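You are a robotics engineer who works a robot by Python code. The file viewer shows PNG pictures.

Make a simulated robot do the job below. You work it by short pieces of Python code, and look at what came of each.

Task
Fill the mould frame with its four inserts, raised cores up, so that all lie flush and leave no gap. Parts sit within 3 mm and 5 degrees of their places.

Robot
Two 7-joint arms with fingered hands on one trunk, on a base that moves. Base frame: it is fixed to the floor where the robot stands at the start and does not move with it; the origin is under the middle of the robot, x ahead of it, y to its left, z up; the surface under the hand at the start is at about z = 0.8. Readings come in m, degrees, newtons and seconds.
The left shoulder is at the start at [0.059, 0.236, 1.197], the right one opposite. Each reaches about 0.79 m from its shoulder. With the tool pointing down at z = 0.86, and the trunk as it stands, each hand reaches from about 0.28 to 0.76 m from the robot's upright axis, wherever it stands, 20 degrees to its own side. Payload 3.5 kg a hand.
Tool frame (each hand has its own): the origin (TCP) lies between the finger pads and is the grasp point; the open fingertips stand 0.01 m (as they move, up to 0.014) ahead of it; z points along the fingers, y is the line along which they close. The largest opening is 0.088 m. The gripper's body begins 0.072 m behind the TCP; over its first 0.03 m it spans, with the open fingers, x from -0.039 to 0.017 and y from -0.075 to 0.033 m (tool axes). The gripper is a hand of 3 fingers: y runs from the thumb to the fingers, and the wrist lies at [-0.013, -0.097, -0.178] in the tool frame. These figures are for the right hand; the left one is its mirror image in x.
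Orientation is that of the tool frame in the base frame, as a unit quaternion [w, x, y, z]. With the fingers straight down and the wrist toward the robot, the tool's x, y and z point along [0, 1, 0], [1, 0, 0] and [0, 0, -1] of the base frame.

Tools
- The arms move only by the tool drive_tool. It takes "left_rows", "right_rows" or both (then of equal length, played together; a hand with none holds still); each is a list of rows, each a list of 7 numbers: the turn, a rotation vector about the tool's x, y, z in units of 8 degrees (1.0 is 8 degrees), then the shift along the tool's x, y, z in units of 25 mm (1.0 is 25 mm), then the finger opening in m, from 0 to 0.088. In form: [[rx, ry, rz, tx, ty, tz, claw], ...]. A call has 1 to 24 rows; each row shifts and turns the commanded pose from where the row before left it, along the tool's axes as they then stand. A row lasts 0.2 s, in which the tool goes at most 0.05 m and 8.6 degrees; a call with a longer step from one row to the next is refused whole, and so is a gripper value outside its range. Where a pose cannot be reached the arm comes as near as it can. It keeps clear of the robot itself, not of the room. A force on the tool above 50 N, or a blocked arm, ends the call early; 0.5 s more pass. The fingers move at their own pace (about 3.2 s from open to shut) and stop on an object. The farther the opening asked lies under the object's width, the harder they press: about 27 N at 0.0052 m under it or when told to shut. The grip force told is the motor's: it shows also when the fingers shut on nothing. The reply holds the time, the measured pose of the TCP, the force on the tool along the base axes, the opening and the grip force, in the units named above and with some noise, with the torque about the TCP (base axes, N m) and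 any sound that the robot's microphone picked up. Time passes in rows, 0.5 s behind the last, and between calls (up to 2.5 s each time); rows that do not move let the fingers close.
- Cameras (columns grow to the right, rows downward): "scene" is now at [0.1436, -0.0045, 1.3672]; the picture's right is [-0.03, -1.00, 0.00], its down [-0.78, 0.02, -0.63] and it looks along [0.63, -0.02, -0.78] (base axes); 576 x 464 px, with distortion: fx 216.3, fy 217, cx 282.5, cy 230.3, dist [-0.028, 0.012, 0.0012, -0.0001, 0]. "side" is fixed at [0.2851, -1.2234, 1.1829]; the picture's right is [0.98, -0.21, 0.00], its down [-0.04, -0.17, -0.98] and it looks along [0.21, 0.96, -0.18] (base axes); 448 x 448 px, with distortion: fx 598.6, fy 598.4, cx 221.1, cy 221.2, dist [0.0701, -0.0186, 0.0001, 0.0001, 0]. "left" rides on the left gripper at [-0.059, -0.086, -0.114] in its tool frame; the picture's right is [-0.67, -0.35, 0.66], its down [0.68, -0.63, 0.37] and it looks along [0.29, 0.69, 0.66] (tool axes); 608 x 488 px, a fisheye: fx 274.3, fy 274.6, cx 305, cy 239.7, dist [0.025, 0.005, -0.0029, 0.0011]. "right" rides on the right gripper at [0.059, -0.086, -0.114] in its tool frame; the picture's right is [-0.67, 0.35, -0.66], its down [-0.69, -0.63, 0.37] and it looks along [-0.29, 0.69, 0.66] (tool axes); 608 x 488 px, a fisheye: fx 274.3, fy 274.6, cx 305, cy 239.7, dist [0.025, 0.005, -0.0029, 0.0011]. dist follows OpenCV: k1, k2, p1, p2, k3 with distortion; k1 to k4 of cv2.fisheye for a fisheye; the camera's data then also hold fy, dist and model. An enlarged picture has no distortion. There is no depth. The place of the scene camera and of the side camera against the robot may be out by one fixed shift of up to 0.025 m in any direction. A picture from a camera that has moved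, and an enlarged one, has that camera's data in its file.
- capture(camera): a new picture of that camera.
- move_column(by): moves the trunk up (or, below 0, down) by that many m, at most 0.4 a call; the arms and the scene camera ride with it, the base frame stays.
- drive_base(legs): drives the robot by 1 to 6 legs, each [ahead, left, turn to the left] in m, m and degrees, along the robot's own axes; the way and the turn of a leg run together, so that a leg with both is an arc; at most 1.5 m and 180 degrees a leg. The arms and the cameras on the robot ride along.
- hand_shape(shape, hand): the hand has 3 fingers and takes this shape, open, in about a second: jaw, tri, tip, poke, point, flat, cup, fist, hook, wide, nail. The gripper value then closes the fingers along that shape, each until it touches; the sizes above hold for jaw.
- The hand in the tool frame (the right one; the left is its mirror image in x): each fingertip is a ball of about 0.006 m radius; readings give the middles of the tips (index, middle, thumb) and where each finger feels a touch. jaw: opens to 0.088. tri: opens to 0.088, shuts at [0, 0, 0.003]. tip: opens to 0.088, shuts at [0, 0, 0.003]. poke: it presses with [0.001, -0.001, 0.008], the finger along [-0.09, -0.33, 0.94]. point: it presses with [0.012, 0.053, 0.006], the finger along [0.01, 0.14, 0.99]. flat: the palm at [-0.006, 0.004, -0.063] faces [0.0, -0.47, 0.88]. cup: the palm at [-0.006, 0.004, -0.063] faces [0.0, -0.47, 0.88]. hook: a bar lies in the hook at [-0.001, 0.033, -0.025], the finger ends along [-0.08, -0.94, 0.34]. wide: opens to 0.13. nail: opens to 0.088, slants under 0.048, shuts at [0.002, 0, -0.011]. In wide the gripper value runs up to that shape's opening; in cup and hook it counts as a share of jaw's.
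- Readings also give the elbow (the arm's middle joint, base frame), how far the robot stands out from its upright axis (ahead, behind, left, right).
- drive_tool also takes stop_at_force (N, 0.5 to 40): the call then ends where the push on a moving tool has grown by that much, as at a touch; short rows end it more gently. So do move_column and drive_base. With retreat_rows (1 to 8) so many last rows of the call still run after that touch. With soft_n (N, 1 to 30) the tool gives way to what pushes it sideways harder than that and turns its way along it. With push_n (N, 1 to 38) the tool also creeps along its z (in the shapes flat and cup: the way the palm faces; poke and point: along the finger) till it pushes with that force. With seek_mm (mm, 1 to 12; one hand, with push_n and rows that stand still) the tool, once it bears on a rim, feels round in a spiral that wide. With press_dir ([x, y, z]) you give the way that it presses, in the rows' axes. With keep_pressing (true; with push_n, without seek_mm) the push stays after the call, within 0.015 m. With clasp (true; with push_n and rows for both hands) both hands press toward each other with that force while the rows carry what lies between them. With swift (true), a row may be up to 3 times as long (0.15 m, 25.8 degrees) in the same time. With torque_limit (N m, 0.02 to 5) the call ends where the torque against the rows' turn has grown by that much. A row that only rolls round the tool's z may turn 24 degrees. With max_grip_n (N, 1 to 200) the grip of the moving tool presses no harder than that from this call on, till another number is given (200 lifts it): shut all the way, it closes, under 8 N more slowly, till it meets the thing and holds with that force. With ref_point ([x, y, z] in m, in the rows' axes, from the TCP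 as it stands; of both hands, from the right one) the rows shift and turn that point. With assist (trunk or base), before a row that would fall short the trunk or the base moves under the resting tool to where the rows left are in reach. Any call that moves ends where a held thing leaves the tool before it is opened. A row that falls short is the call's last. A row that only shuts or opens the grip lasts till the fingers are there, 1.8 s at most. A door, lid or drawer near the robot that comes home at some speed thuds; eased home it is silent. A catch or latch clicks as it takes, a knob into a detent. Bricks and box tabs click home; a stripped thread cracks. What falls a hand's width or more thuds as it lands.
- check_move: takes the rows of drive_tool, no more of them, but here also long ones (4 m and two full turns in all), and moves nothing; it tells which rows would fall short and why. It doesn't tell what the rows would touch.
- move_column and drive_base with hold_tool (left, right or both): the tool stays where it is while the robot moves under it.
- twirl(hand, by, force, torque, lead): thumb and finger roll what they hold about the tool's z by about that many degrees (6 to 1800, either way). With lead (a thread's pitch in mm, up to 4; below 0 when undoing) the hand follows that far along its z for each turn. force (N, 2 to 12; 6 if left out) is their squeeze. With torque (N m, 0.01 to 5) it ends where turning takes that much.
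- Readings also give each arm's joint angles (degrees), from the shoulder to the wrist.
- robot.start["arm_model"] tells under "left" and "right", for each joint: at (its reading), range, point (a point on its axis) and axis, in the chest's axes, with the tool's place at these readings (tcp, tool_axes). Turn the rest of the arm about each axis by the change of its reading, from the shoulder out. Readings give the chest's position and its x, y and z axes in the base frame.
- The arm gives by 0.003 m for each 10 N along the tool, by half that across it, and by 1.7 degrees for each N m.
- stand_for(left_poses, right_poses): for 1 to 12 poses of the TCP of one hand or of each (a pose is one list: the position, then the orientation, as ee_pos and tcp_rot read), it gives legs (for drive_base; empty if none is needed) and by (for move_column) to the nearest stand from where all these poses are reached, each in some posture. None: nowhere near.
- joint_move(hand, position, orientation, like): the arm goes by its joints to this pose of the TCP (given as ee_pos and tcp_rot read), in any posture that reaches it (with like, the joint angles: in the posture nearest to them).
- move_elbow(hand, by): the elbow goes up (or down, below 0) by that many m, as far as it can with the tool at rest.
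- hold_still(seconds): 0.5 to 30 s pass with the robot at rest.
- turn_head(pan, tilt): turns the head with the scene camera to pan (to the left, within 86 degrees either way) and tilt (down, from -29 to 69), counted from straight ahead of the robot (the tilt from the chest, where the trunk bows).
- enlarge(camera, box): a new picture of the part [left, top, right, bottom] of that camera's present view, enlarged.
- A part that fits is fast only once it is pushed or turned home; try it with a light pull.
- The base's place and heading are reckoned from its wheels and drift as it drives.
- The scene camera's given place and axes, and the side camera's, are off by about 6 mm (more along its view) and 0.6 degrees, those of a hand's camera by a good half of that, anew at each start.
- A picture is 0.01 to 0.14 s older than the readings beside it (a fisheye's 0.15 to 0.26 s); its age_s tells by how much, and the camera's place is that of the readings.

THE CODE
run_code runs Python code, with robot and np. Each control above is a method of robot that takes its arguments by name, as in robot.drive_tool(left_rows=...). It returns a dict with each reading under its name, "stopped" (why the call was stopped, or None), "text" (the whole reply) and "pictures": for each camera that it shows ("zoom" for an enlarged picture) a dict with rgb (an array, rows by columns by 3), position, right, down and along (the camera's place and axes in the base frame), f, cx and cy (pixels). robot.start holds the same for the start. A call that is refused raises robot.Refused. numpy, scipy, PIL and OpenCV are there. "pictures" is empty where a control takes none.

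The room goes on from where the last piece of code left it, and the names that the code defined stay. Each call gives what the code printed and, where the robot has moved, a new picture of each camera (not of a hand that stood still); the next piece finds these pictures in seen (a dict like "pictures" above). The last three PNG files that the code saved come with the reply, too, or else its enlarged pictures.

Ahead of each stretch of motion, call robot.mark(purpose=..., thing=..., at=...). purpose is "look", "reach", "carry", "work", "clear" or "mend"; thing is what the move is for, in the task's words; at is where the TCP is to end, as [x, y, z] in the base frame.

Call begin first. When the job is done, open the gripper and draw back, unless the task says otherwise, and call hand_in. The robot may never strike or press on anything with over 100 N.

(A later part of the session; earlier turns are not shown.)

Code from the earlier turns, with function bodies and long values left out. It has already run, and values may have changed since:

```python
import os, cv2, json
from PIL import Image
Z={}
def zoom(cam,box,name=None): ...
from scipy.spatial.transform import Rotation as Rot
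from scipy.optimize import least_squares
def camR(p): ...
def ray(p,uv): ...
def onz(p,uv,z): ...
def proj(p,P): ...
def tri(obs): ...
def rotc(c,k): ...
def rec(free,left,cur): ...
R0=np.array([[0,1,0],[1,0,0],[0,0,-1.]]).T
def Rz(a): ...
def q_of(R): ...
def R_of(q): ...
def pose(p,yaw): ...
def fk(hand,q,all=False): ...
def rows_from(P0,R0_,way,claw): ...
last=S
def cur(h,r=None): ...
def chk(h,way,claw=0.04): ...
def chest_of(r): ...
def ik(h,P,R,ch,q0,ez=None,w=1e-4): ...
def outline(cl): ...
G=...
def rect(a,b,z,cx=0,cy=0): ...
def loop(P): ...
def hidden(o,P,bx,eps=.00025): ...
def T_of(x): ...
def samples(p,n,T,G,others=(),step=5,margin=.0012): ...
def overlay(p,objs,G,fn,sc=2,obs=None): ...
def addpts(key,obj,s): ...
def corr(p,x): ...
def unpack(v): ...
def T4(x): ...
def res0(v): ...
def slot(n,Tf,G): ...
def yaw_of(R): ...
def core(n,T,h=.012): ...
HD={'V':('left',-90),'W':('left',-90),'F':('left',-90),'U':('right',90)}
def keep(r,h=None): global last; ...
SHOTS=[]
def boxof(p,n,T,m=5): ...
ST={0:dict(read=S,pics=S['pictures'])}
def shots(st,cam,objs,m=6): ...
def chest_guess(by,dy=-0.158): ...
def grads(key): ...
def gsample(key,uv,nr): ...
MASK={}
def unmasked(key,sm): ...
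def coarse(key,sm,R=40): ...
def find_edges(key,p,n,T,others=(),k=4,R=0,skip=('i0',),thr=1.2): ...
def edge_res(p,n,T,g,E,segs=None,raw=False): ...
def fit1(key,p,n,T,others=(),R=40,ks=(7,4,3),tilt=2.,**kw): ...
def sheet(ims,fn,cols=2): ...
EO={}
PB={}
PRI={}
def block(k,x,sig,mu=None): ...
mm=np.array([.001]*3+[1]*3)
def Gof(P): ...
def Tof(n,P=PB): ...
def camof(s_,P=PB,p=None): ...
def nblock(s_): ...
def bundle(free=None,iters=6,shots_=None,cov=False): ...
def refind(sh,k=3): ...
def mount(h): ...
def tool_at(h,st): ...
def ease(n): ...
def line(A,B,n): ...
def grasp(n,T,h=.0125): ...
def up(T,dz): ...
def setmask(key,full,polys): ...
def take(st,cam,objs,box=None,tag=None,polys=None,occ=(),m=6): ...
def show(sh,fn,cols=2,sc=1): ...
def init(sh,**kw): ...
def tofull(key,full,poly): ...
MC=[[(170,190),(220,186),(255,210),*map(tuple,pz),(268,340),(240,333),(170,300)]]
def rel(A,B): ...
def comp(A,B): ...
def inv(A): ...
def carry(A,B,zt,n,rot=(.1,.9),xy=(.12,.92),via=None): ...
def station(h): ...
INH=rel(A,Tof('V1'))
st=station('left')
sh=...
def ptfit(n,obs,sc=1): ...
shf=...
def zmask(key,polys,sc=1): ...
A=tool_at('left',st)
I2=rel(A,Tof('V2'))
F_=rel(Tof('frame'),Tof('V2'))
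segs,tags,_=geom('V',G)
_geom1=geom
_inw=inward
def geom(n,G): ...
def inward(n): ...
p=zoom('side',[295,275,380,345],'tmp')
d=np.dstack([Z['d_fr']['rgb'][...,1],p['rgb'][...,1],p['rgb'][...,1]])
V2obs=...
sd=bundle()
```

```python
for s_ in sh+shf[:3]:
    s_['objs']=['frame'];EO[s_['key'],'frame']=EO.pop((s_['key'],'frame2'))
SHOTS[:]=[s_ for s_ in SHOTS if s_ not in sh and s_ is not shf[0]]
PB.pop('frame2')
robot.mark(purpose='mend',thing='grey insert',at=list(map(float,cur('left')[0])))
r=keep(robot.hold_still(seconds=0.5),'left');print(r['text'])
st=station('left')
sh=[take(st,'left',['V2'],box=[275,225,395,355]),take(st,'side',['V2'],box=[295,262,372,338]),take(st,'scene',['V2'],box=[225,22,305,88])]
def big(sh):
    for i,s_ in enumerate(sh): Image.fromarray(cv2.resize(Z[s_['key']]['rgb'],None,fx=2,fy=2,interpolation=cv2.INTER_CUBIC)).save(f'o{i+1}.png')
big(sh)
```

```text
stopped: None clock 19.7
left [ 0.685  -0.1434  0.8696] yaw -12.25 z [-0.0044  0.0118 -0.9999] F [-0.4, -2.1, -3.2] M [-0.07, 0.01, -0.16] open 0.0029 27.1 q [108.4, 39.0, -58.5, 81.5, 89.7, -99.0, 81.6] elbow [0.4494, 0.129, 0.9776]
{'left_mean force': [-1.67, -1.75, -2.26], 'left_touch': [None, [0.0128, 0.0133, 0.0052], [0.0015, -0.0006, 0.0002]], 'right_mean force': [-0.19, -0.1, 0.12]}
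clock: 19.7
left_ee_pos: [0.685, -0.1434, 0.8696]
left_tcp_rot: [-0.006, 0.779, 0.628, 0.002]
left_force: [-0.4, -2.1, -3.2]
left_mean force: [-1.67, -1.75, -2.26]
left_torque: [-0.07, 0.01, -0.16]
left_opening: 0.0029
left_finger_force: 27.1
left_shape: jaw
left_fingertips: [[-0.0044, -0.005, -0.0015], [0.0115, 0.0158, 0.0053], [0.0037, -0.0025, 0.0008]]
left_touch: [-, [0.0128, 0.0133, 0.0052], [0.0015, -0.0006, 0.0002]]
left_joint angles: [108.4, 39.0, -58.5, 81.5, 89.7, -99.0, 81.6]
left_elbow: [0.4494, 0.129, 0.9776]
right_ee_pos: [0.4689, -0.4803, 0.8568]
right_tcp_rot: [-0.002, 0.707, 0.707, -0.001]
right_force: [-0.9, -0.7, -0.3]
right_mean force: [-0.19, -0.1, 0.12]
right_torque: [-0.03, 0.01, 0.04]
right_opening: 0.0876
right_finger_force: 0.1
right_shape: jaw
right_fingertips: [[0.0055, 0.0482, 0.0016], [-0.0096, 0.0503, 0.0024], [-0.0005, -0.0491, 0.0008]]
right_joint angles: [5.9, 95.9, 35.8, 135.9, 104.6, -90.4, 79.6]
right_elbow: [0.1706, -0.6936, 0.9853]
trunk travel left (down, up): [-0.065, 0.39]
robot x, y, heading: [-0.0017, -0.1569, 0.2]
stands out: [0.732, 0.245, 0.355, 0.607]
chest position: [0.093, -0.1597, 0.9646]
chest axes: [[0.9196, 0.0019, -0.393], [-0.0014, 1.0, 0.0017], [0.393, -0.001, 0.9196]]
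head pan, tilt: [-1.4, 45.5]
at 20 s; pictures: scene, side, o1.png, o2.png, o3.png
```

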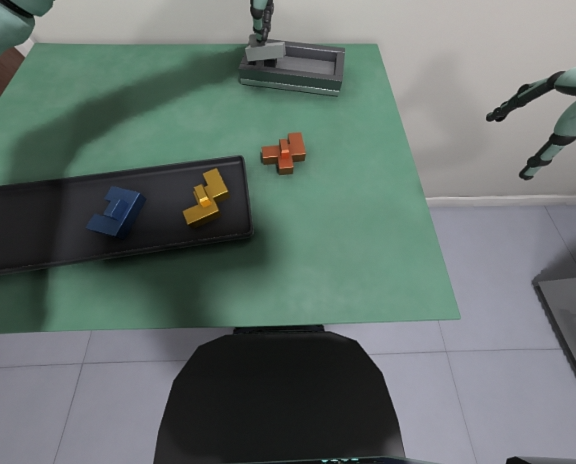

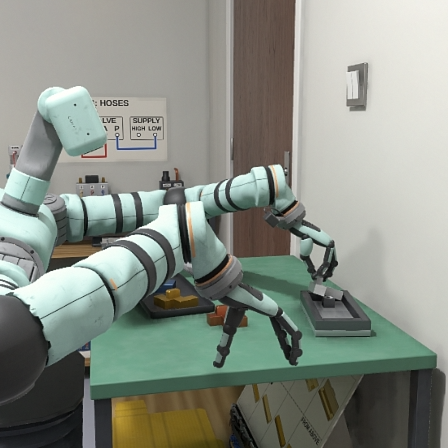

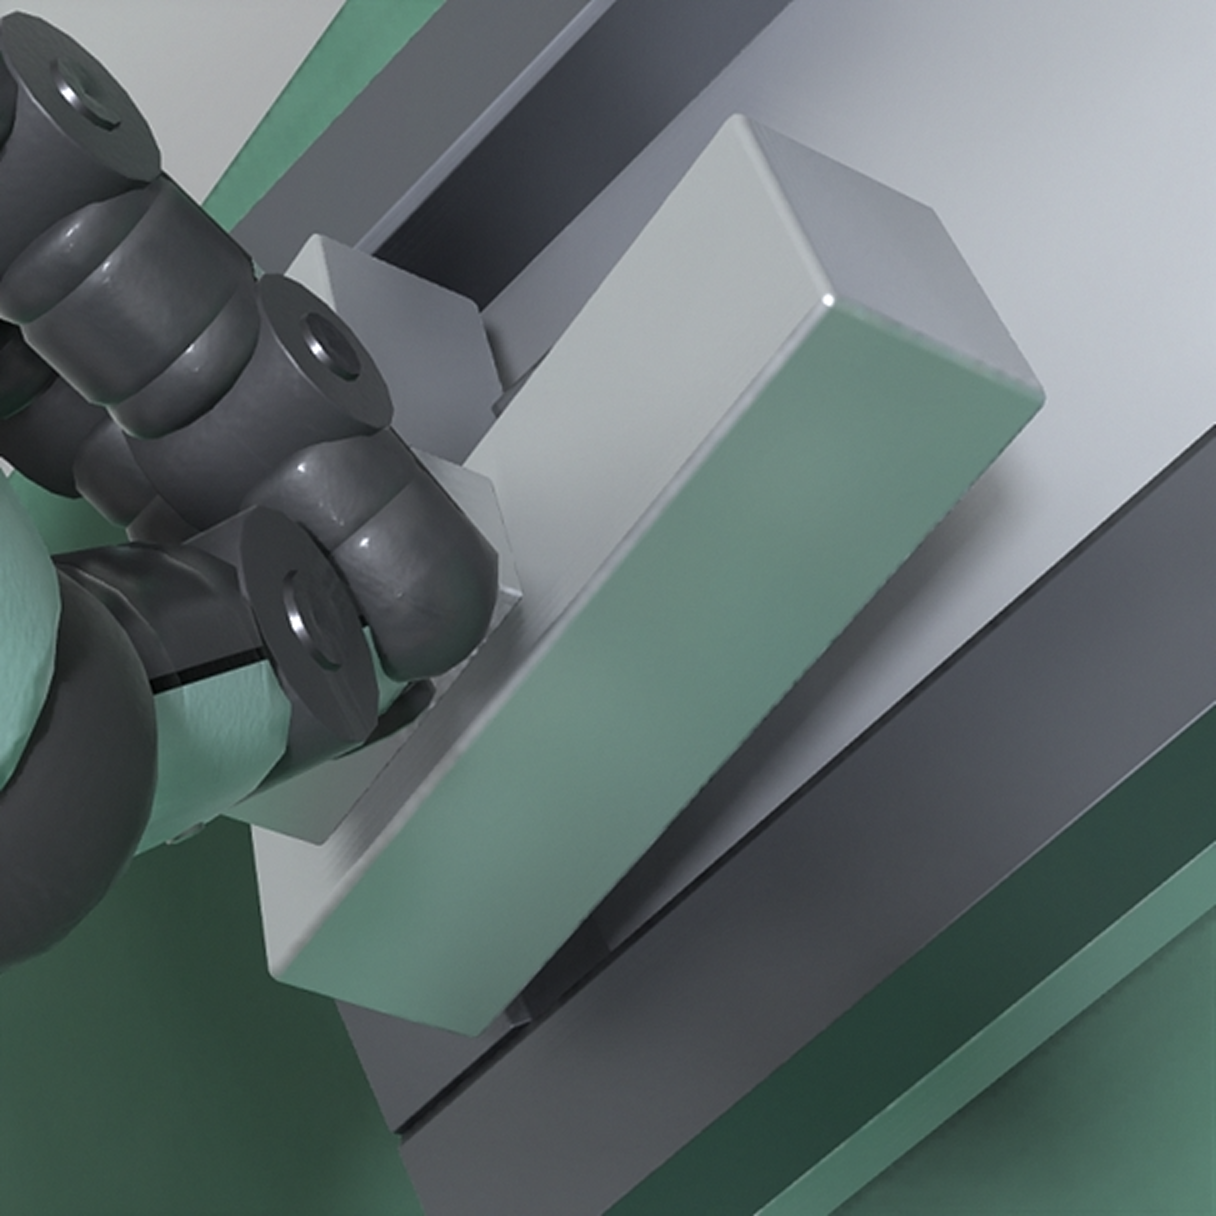

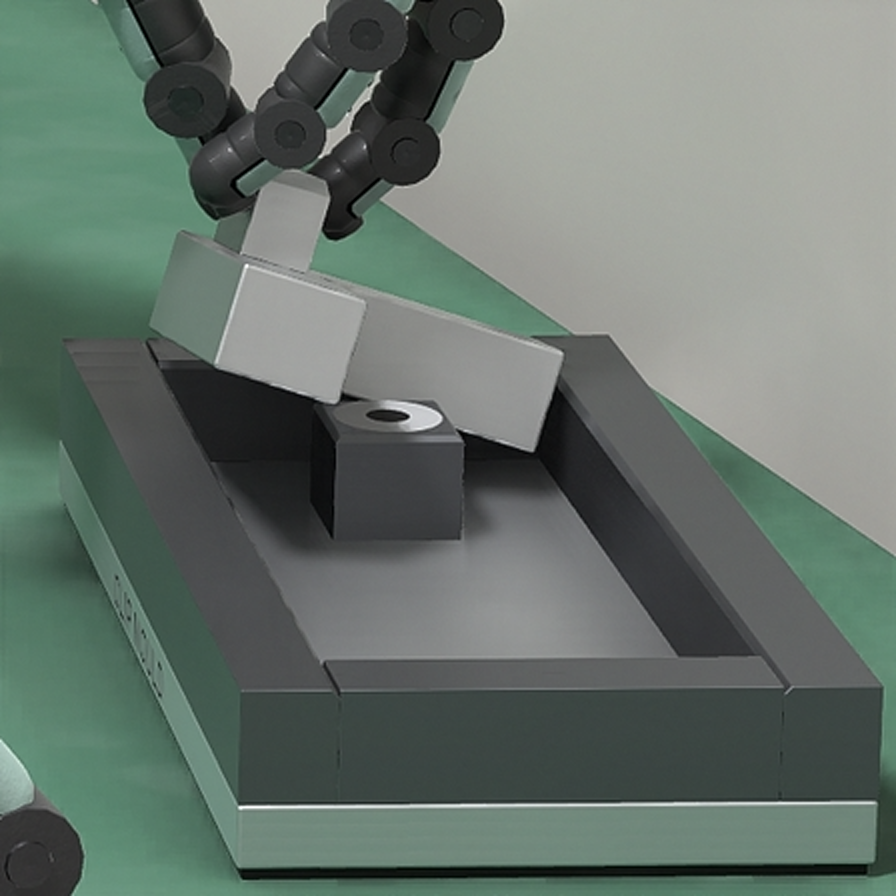

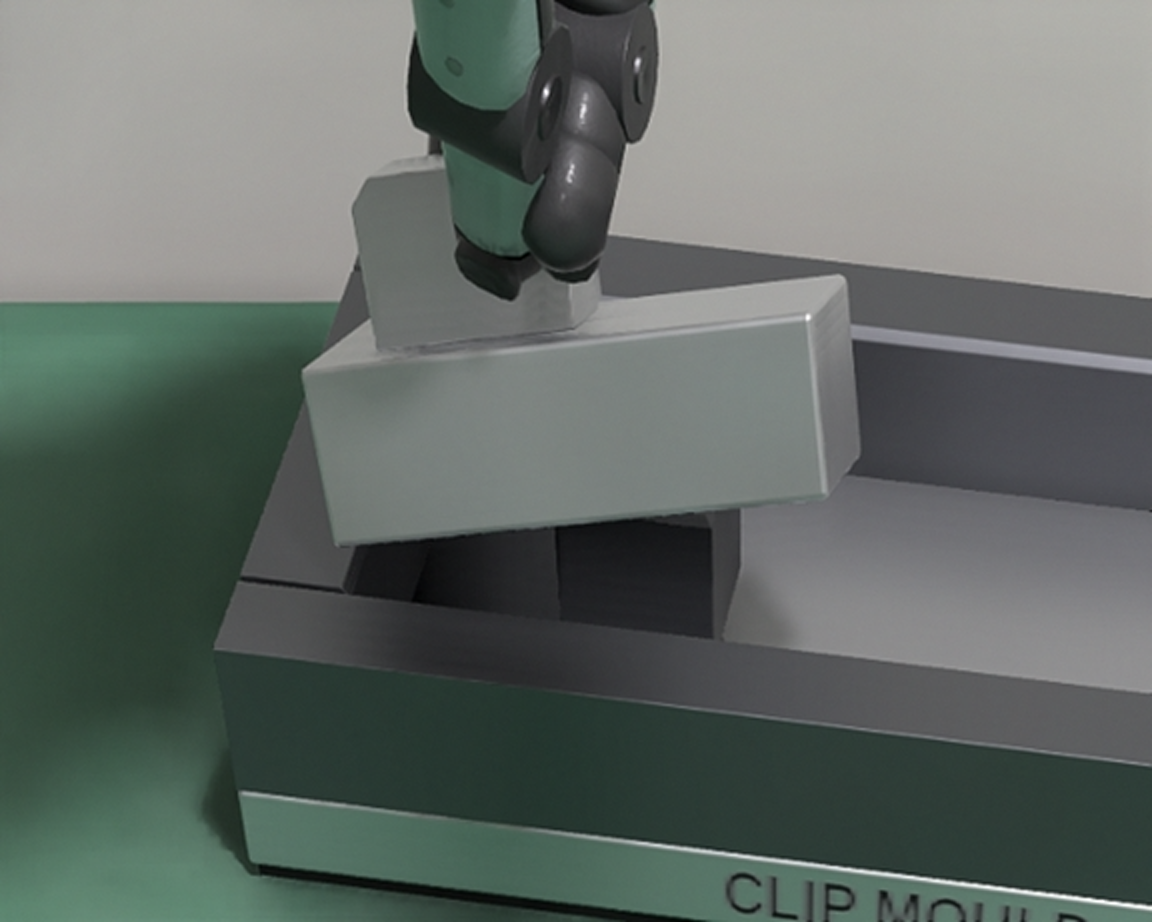

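```python
zmask(sh[0]['key'],[[(0,0),(60,0),(170,150),(270,265),(340,290),(400,380),(400,430),(510,560),(500,650),(440,690),(430,730),(200,850),(0,990)]],2)
zmask(sh[1]['key'],[[(90,0),(520,0),(370,240),(325,245),(335,165),(270,165),(245,215),(205,225),(140,120)]],2)
zmask(sh[2]['key'],[[(400,0),(665,0),(605,285),(520,305),(450,290)]],2)
shf=[take(st,'left',['frame'],polys=[[(170,190),(220,186),(300,235),(360,230),(392,268),(322,345),(240,333),(170,300)]],occ=['V2']),take(st,'scene',['frame'],m=3,occ=['V2']),take(st,'scene',['F']),take(st,'side',['frame'],occ=['V2'])]
init(shf,R=30);bundle();refind(shf);bundle()
V2obs=[(sh[0],'t 0 738 112;t 5 829 301;t 4 272 975;b 4 478 1038;b 5 1047 399;b 0 933 206;c0 3 523 594;c0 2 324 845;t 2 316 232'),(sh[1],'t 5 248 264;t 0 367 301;b 5 216 364;b 0 338 405;t 4 180 231;b 4 149 326;t 2 564 352;b 2 535 453'),(sh[2],'t 5 808 317;t 0 846 276;b 5 826 499;b 0 860 455;t 4 303 373;b 4 337 547;c0 3 574 330;c0 2 379 350')]
for o in V2obs: ptfit('V2',[o],2)
ptfit('V2',V2obs,2)
for s_ in sh: s_['objs']=['V2','frame']
refind(sh,4);bundle();refind(sh);sd=bundle();show(sh+shf[:3],'o1.png',3)
for k in('frame','V2',f'nl{st}','ml'): print(k,PB[k].round(2),sd[k].round(2))
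A=tool_at('left',st);print(A[0]);I2=rel(A,Tof('V2'));print('core in tool',A[1].T@(core('V',Tof('V2'),0)-A[0]),'turn in tool',Rot.from_matrix(I2[1]@INH[1].T).as_rotvec(degrees=True))
F_=rel(Tof('frame'),Tof('V2'));segs,tags,_=geom('V',G);print('corners in frame',((segs[:12,0]@F_[1].T+F_[0])*1000).round(1))
for k in('left_fingertips',): print(k,((np.array(last[k])-I2[0])@I2[1]-[G['Vx'],0,0])*1000)
print({k:round(float(v)*1000,2) for k,v in G.items()})
import importlib.util as iu;print([m for m in('mujoco','pybullet') if iu.find_spec(m)])
```

```text
median res 0.3811093456406854 step 0.010376656553429215
median res 0.3818568795424994 step 0.011221316687617451
V2 [ 691.6574 -124.8779  852.8687   -7.3087   19.3952   77.2146] 2.7691127609268733
V2 [ 695.6249 -113.5046  850.5511   -6.9196   19.3365   77.4192] 1.3008636258524575
V2 [ 695.1577 -125.5708  851.7875   -6.984    18.7442   76.6809] 1.8080556002980757
V2 [ 691.0726 -125.1665  853.7695   -7.1736   19.3464   77.2091] 3.5076698686251575
median res 0.37509379527891995 step 0.015525059505418513
median res 0.38082517757944695 step 0.013596941064943443
frame [ 696.45 -197.83  832.99   -0.02    0.    -11.18] [0.85 0.69 1.53 0.04 0.04 0.11]
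V2 [ 690.76 -125.1   854.37   -7.05   19.33   77.37] [0.74 0.61 1.53 0.1  0.11 0.14]
nl7 [ 0.42  0.83  0.05 -0.03 -0.14  0.04] [0.44 0.45 0.45 0.07 0.07 0.06]
ml [-0.15 -0.87 -1.26 -0.05  0.1  -0.03] [1.07 0.86 1.1  0.08 0.06 0.08]
[ 0.684  -0.144   0.8698]
core in tool [0.009  0.0031 0.0135] turn in tool [ 17.3783 -11.2946   1.3256]
corners in frame [[ -9.3  16.   28.6]
 [ -9.5  59.2  20.3]
 [ 32.5  56.9   7.2]
 [ 32.4  77.8   3.2]
 [-29.9  81.3  22.5]
 [-29.6  17.1  34.9]
 [-14.6  12.8  12. ]
 [-14.8  56.    3.7]
 [ 27.2  53.6  -9.4]
 [ 27.1  74.6 -13.4]
 [-35.2  78.    5.9]
 [-35.   13.9  18.3]]
left_fingertips [[-15.9626  11.3558   9.0223]
 [  0.5282  -9.8955  11.8725]
 [ -7.6212   8.6106   9.2097]]
{'c': 22.01, 'g': 0.34, 't': 17.74, 'L': 12.97, 'Wd': 6.07, 'H': 16.09, 'cc': 2.53, 'A': 47.95, 'B': 91.92, 'a': 33.17, 'b': 77.17, 'ch': 1.5, 'd': 17.91, 'pn': 10.75, 'Fx': -4.36, 'Fy': -0.16, 'Wx': -6.62, 'Wy': 0.0, 'Ux': 0.09, 'Uy': -0.09, 'Vx': -10.96, 'Vy': -0.25, 'fr': 0.5, 'Wt': 5.36}
['mujoco']
at 20 s; pictures: o1.png
```

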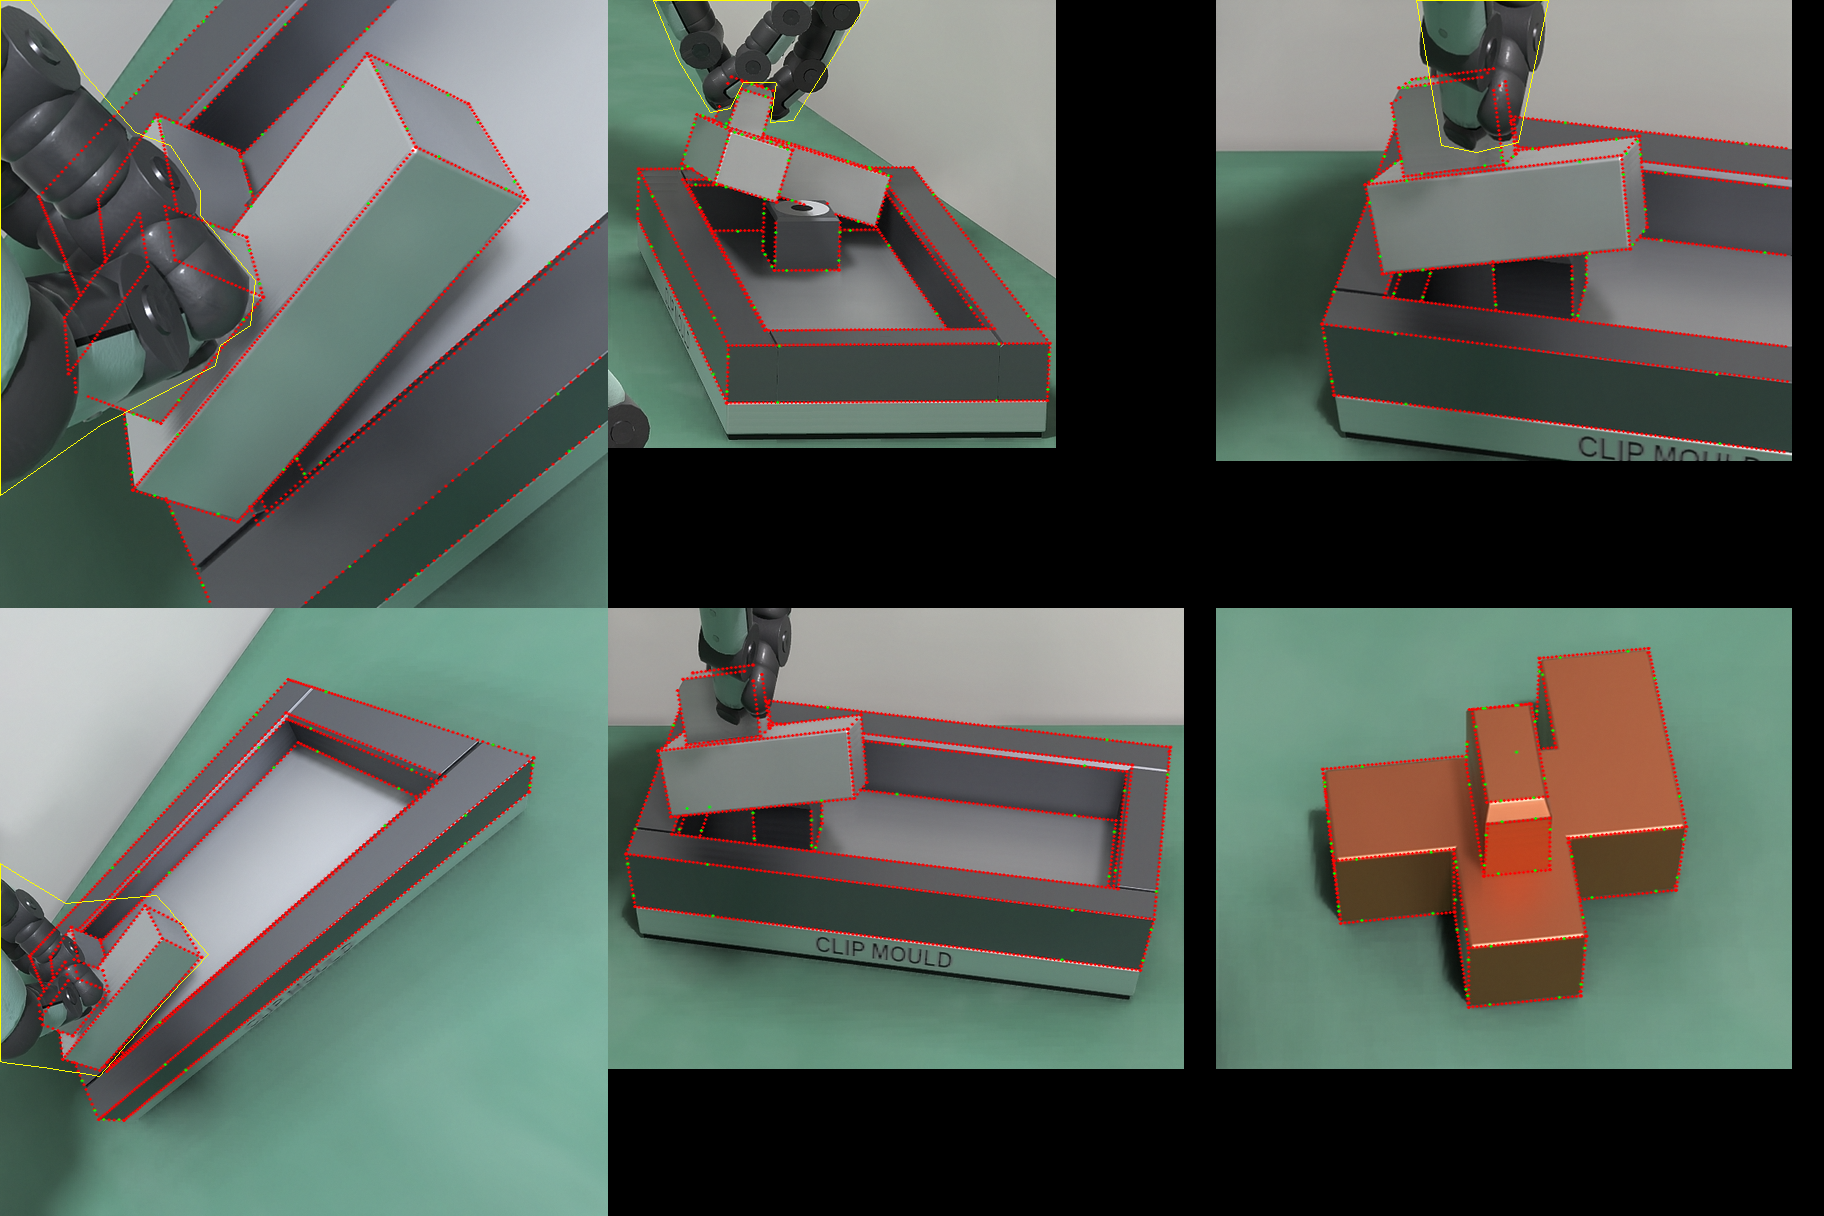

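```python
Tf=Tof('frame')
B=(A[0]+Tf[1]@[-.0015,0,-.0045],A[1])
way=line(A,B,4)+[B]*2
robot.mark(purpose='mend',thing='grey insert',at=B[0].tolist())
r=keep(robot.drive_tool(left_rows=rows_from(*A,way,[0]*4+[.03]*2)),'left');print(r['left_fingertips'])
st=station('left')
block('V3',PB['V2'],[20,20,20,30,30,10])
sh=[take(st,'left',['V3'],box=[275,225,400,360]),take(st,'side',['V3'],box=[295,262,372,338]),take(st,'scene',['V3'],box=[225,22,305,88])]
big(sh)
```

```text
stopped: None clock 22.4
left [ 0.6839 -0.1423  0.8642] yaw -12.18 z [-0.0041  0.0147 -0.9999] F [0.7, -0.1, 0.1] M [0.03, -0.02, -0.03] open 0.0283 0.1 q [107.9, 39.1, -58.7, 82.0, 89.1, -98.8, 82.1] elbow [0.4479, 0.1251, 0.9754]
{'left_mean force': [-0.05, -0.03, -0.31], 'right_mean force': [0.17, -0.04, -0.03], "left joints allow a turn about the tool's z of": [90.0, -80.0]}
[[-0.0044, 0.0211, 0.0036], [0.01, 0.021, 0.0029], [0.0, -0.0209, 0.0028]]
at 22 s; pictures: scene, left, side, o1.png, o2.png, o3.png
```

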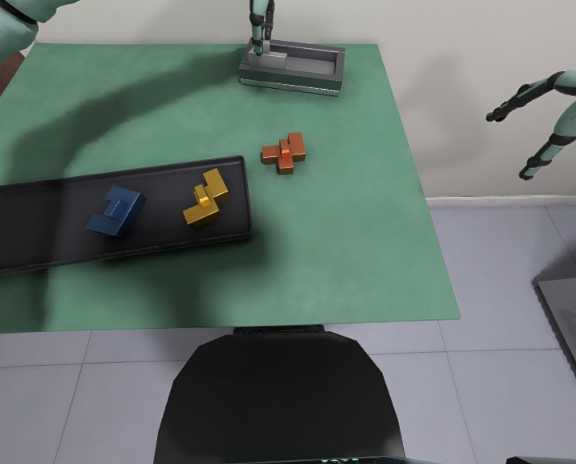

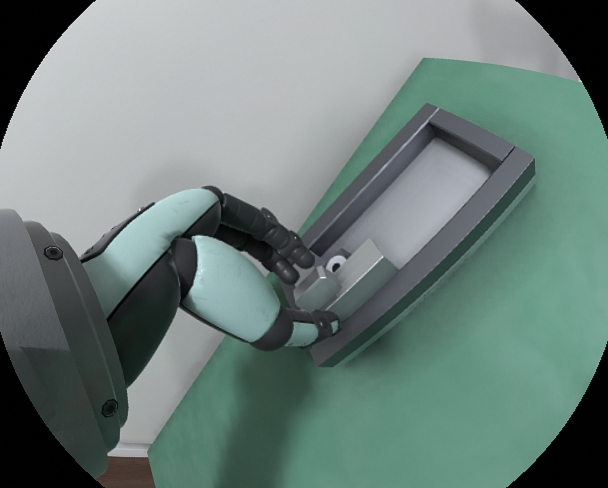

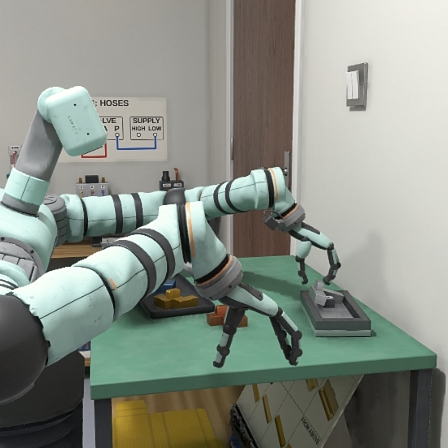

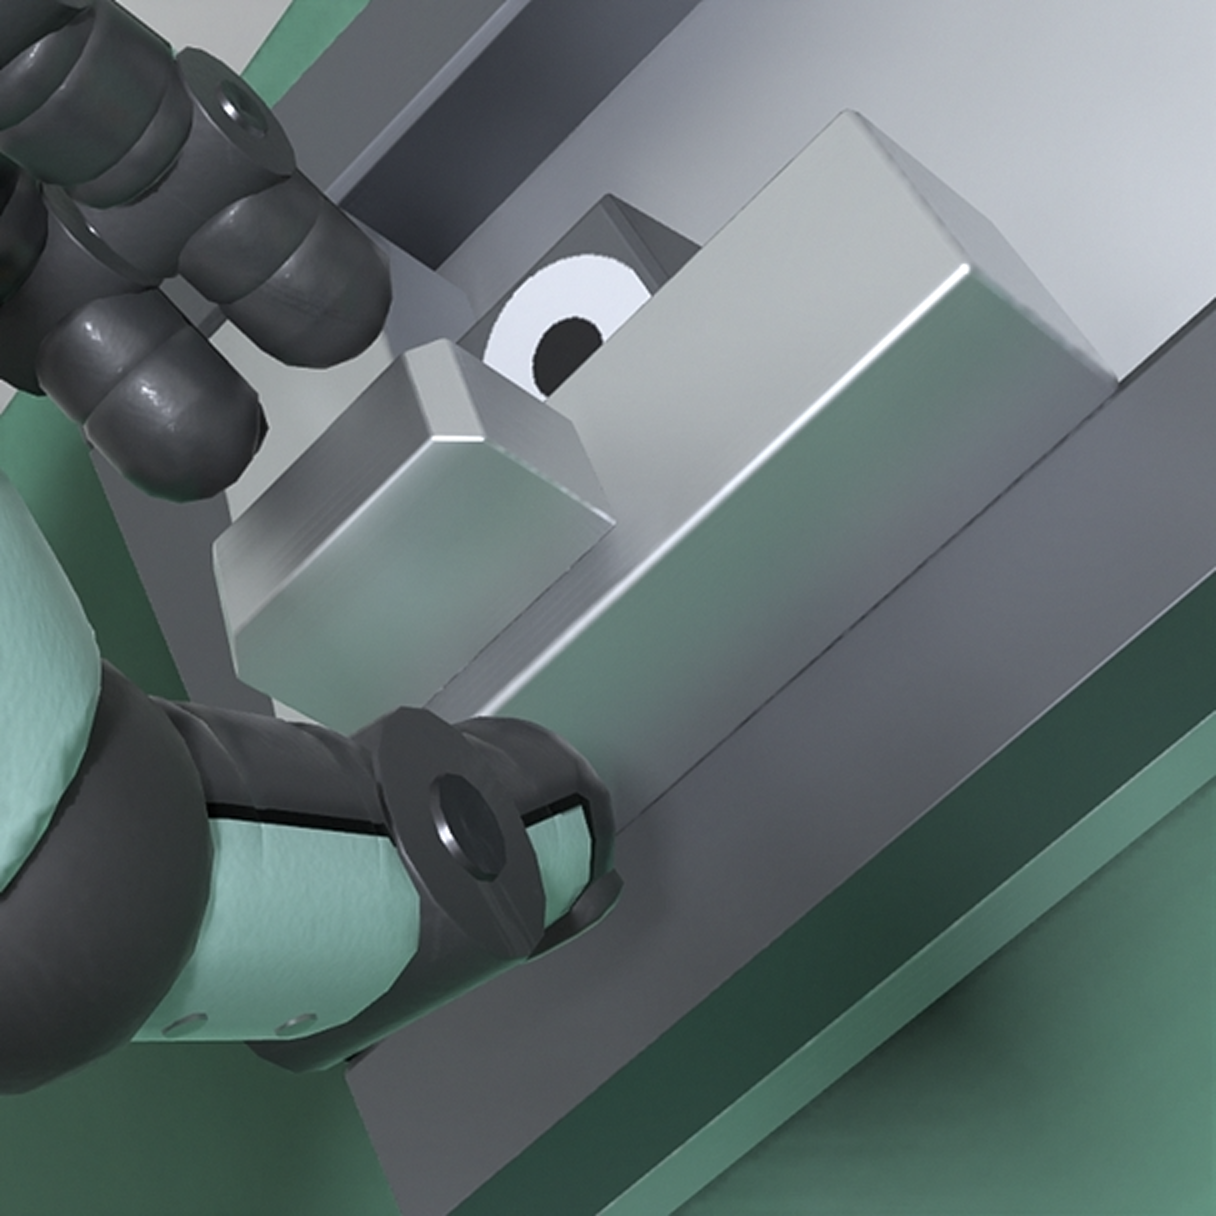

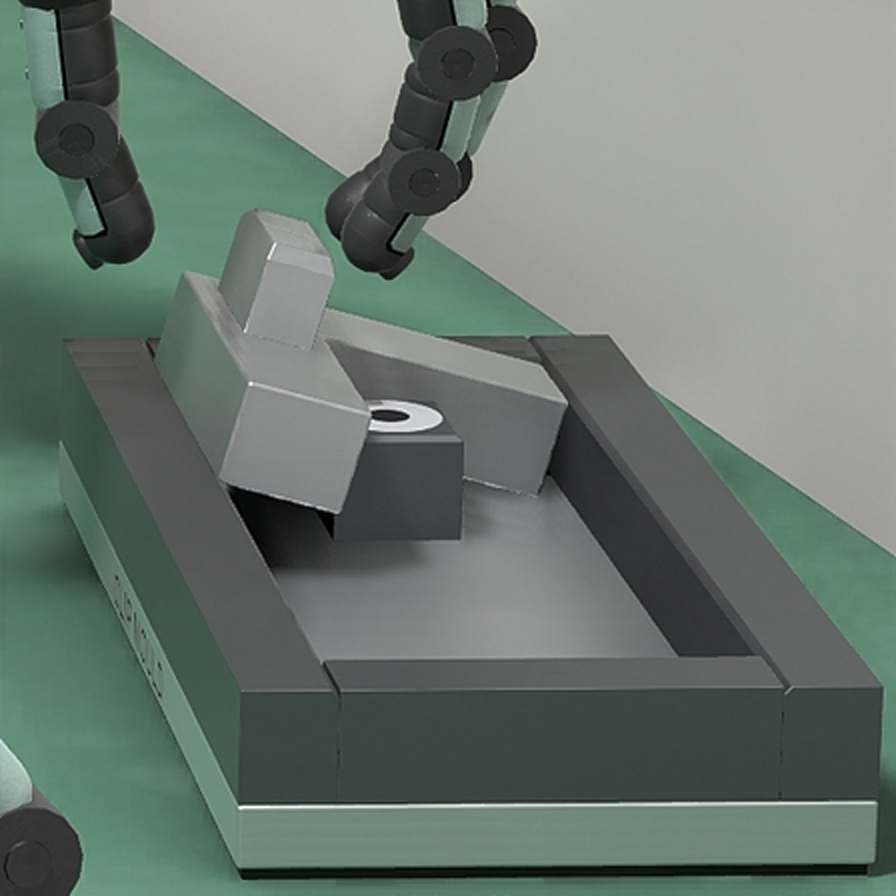

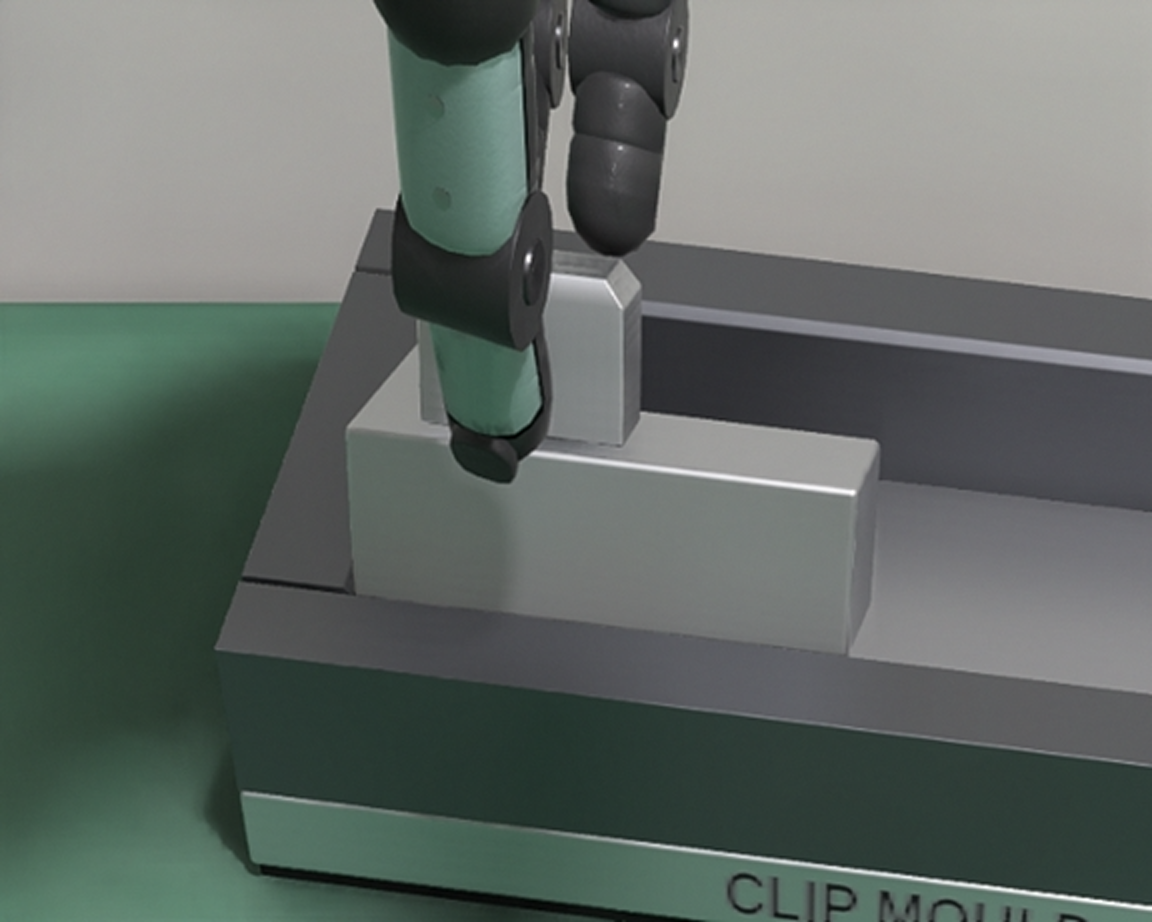

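```python
zmask(sh[0]['key'],[[(0,0),(130,0),(230,50),(310,160),(400,250),(400,330),(340,378),(260,360),(278,430),(240,500),(170,510),(20,400),(110,650),(340,725),(400,695),(540,710),(620,790),(632,900),(530,970),(330,1085),(0,1105)]],2)
zmask(sh[1]['key'],[[(10,0),(130,0),(165,240),(130,275),(60,275)],[(390,0),(550,0),(470,220),(400,290),(335,260),(318,200)]],2)
zmask(sh[2]['key'],[[(370,0),(700,0),(660,245),(610,262),(560,240),(556,450),(510,490),(445,470),(385,300)]],2)
M28=[tofull(sh[0]['key'],ST[st]['pics']['left'],[(130,0),(230,50),(310,160),(400,250),(400,330),(340,378),(260,360),(278,430),(240,500),(170,510),(110,650),(340,725),(400,695),(540,710),(620,790),(632,900),(530,970),(330,1085),(0,1105)]*np.array(.5)).tolist()+[(170,320),(170,180),(225,183)]]
shf=[take(st,'left',['frame'],polys=M28+[[(300,260),(372,232),(405,270),(322,350)]],occ=['V3']),take(st,'scene',['frame'],m=3,occ=['V3']),take(st,'scene',['F']),take(st,'side',['frame'],occ=['V3'])]
init(shf,R=30);bundle();refind(shf);bundle()
ptfit('V3',[(sh[0],'t 0 850 108;t 5 968 267;b 5 1119 384;c0 3 617 525;c2 3 434 439;c2 0 405 353'),(sh[1],'t 5 250 383;t 0 372 412;b 5 220 483;b 0 342 515;t 4 183 271;t 2 570 402;b 2 540 496'),(sh[2],'t 5 856 492;t 0 879 440;b 5 847 653;t 4 346 430;b 4 355 594;c0 3 623 446;c0 2 421 423')],2)
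for s_ in sh: s_['objs']=['V3','frame']
refind(sh+shf,4);bundle();refind(sh+shf);sd=bundle();show(sh+shf[:3],'o1.png',3)
for k in('frame','V3',f'nl{st}','ml'): print(k,PB[k].round(2),sd[k].round(2))
A=tool_at('left',st);print(A[0])
def corners(n):
    F_=rel(Tof('frame'),Tof(n));segs,tags,_=geom(n,G);m=tags.count('t');print(n,'corners in frame (top | bottom)');print(np.hstack(((segs[:2*m,0]@F_[1].T+F_[0])*1000).round(2).reshape(2,m,3)))
corners('V3')
ps=[camof(s_) for s_ in sh]
for nm,o in(('index',[(0,(322,295)),(1,(372,240)),(2,(612,208))]),('middle',[(0,(185,425)),(1,(355,210))]),('thumb',[(0,(525,800)),(1,(125,232)),(2,(497,410))])):
    Xp,e=tri([(ps[i],np.array(uv)/2) for i,uv in o]);print(nm,A[1].T@(Xp-A[0]),e)
```

```text
median res 0.3703444637026489 step 0.012647907098689366
median res 0.37357519626018565 step 0.01356397127452407
V3 [ 690.729  -129.2212  846.4841    3.1382   15.0022   79.107 ] 3.937924029424721
median res 0.368750113394114 step 0.017256285027022752
median res 0.36917946917208366 step 0.014140872281040204
frame [ 696.93 -197.78  832.91   -0.02    0.    -11.14] [0.79 0.63 1.51 0.04 0.04 0.1 ]
V3 [ 690.45 -129.37  847.07    3.51   15.56   79.12] [0.7  0.57 1.51 0.11 0.17 0.14]
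nl8 [ 0.3   0.5  -0.51  0.03 -0.01  0.04] [0.37 0.38 0.36 0.07 0.07 0.05]
ml [-0.1  -0.72 -1.33 -0.05  0.08 -0.05] [1.06 0.84 1.1  0.08 0.06 0.08]
[ 0.6838 -0.1429  0.8648]
V3 corners in frame (top | bottom)
[[ -9.15  11.22  10.76 -14.02  11.36  -6.31]
 [ -9.29  55.25  11.16 -14.17  55.39  -5.91]
 [ 33.05  55.51  -0.94  28.18  55.65 -18.  ]
 [ 32.98  76.84  -0.74  28.11  76.98 -17.81]
 [-29.88  76.46  17.21 -34.75  76.6    0.15]
 [-29.66  11.09  16.62 -34.53  11.23  -0.45]]
index [-0.0041  0.0207  0.002 ] [0.0002, 0.0004, 0.0006]
middle [0.0104 0.0202 0.0007] [0.0001, 0.0001]
thumb [ 0.0006 -0.0204  0.0028] [0.0007, 0.0009, 0.0008]
at 22 s; pictures: o1.png
```

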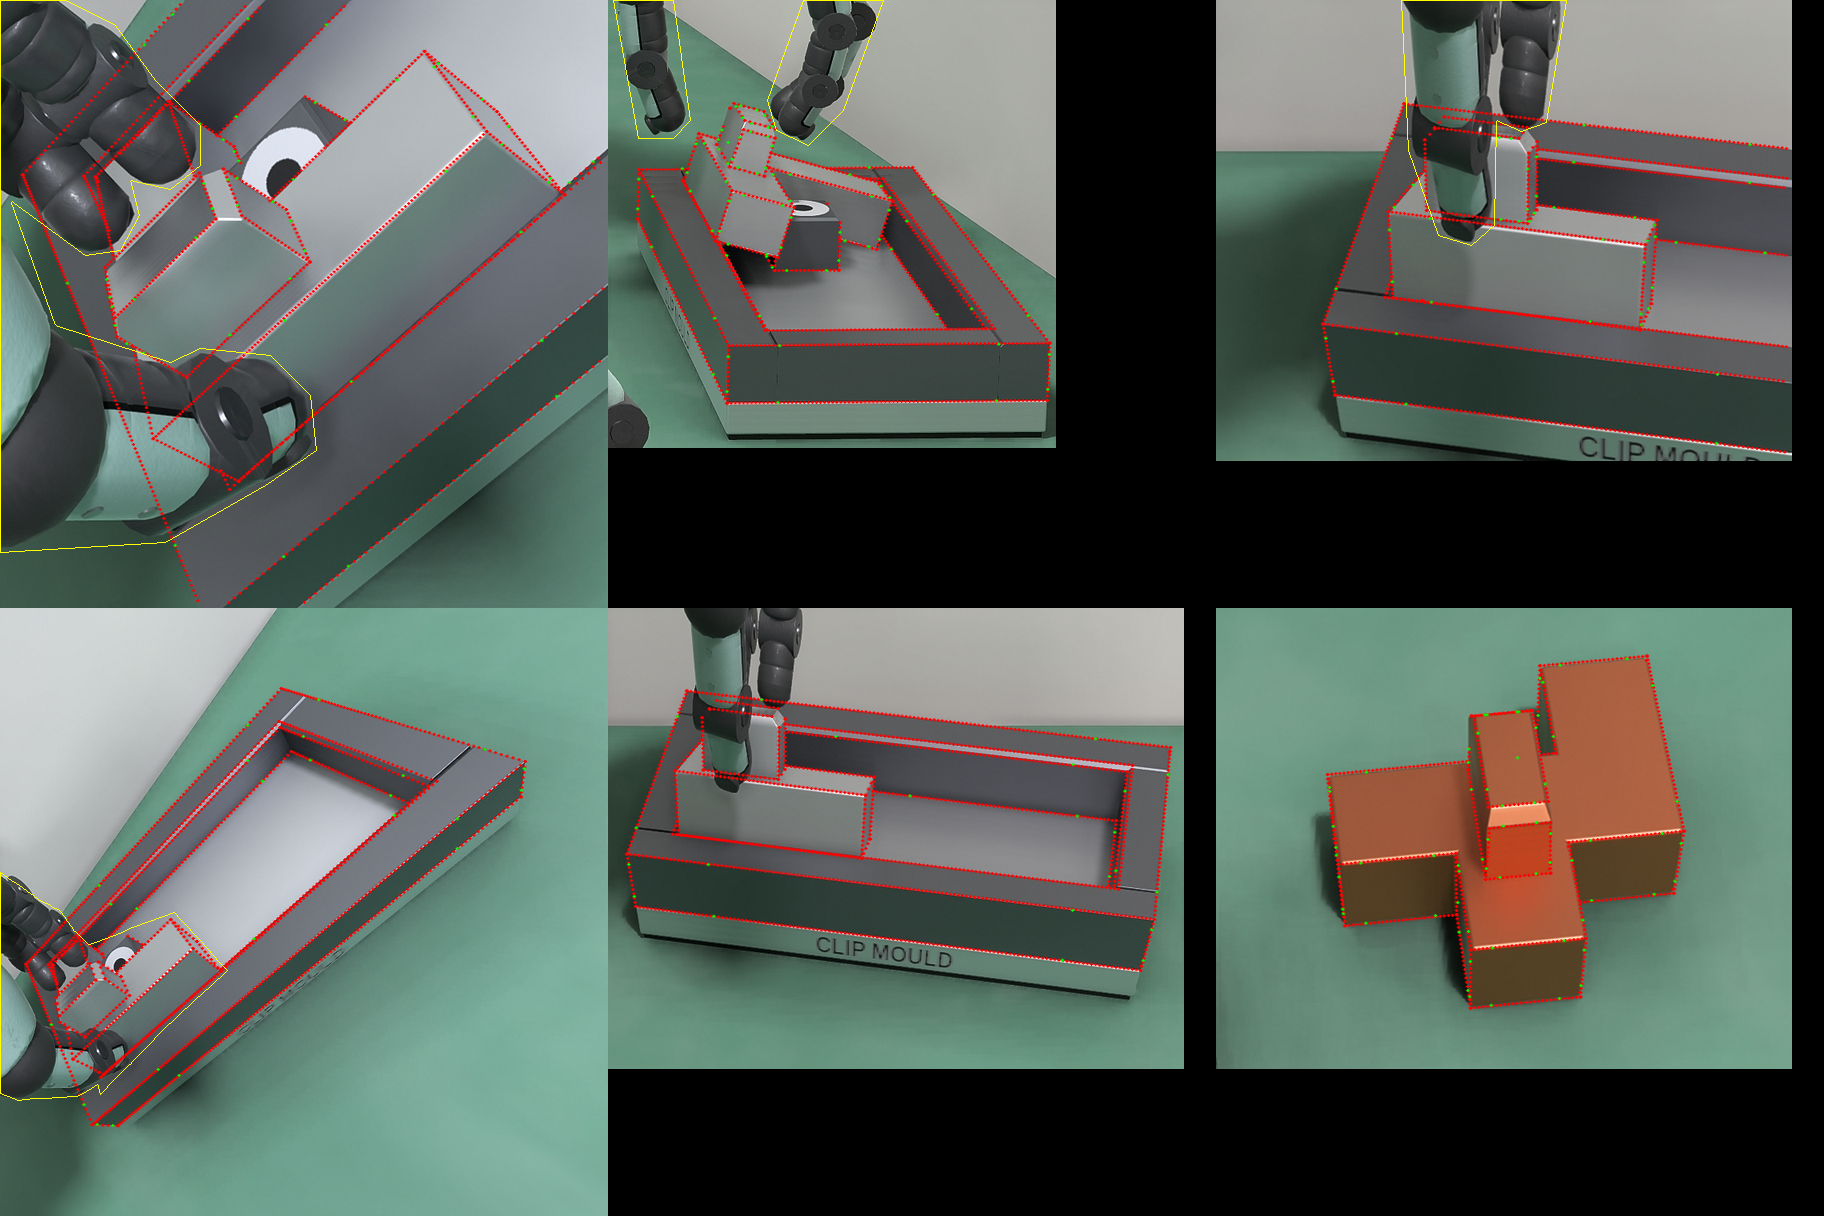

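```python
def Rx(a): return Rot.from_euler('x',a,degrees=True).as_matrix()
def grasp(n,T,h=.009,pre=0,xo=.0025):
    """ball centres h above the top face; pre: finger side raised, degrees"""
    hand,d=HD[n];R=T[1]@Rz(d)@R0@Rx(-pre)
    return core(n,T,h)-R@np.array([xo if hand=='left' else -xo,.0005,.0025]),R
B=grasp('V',Tof('V3'),pre=6);print(B[0],B[1])
way=line(A,B,5)+[B]*2
rows=rows_from(*A,way,[.03,.03,.026,.022,.022,0,0])
c=robot.check_move(left_rows=rows);print(c['text'])
assert 'every row' in c['text'] and -.2<B[1][2,1]<-.15
robot.mark(purpose='mend',thing='grey insert',at=B[0].tolist())
r=keep(robot.drive_tool(left_rows=rows),'left');print(r['left_fingertips'])
def held(n,prev,T,boxes=([275,225,400,360],[295,262,372,338],[225,22,305,88]),hand='left',mask=None,extra=(),ref='F'):
    global st,sh,shf
    st=station(hand)
    e=T[1]@Rz(-yaw_of(T[1]));rv=Rot.from_matrix(e).as_rotvec(degrees=True)
    x=least_squares(lambda x:(T_of([0,0,0,*x])[1]-T[1]).ravel(),[rv[0],rv[1],yaw_of(T[1])]).x
    PB.pop(n,None);block(n,[*T[0]*1000,*x],[20,20,20,30,30,10])
    sh=[take(st,c,[n,'frame',*extra],box=b,polys=mask if c==hand else None) for c,b in zip((hand,'side','scene'),boxes)]
    shf=[take(st,hand,['frame',*extra],polys=mask,occ=[n]),take(st,'scene',['frame',*extra],m=3,occ=[n]),take(st,'side',['frame',*extra],occ=[n])]
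held('V4','V3',Tof('V3'),mask=MC);big(sh)
```

```text
[ 0.6905 -0.1432  0.8581] [[ 0.19    0.9673 -0.1679]
 [ 0.9817 -0.1856  0.0413]
 [ 0.0088 -0.1727 -0.9849]]
every row is in reach
left fingertips at the last pose, as now bent (base frame): [[0.709, -0.151, 0.849], [0.712, -0.136, 0.85], [0.67, -0.139, 0.857]]
stopped: None clock 25.0
left [ 0.6916 -0.1419  0.8559] yaw -10.63 z [-0.1675  0.0397 -0.9851] F [1.7, 0.1, -0.1] M [-0.02, 0.02, 0.01] open 0.0109 26.6 q [110.5, 34.3, -59.0, 68.9, 98.3, -103.5, 77.8] elbow [0.45, 0.0982, 0.9828]
{'left_mean force': [1.13, 0.05, -0.12], 'left_touch': [[-0.0067, 0.0067, 0.0015], [0.0102, 0.0073, 0.002], [-0.001, -0.0038, 0.0007]], 'right_mean force': [-0.23, -0.02, 0.15], "left joints allow a turn about the tool's z of": [70.0, -60.0]}
[[-0.006, 0.0093, 0.0028], [0.0103, 0.0111, 0.0025], [-0.0013, -0.0085, 0.0015]]
at 25 s; pictures: scene, left, side, o1.png, o2.png, o3.png
```

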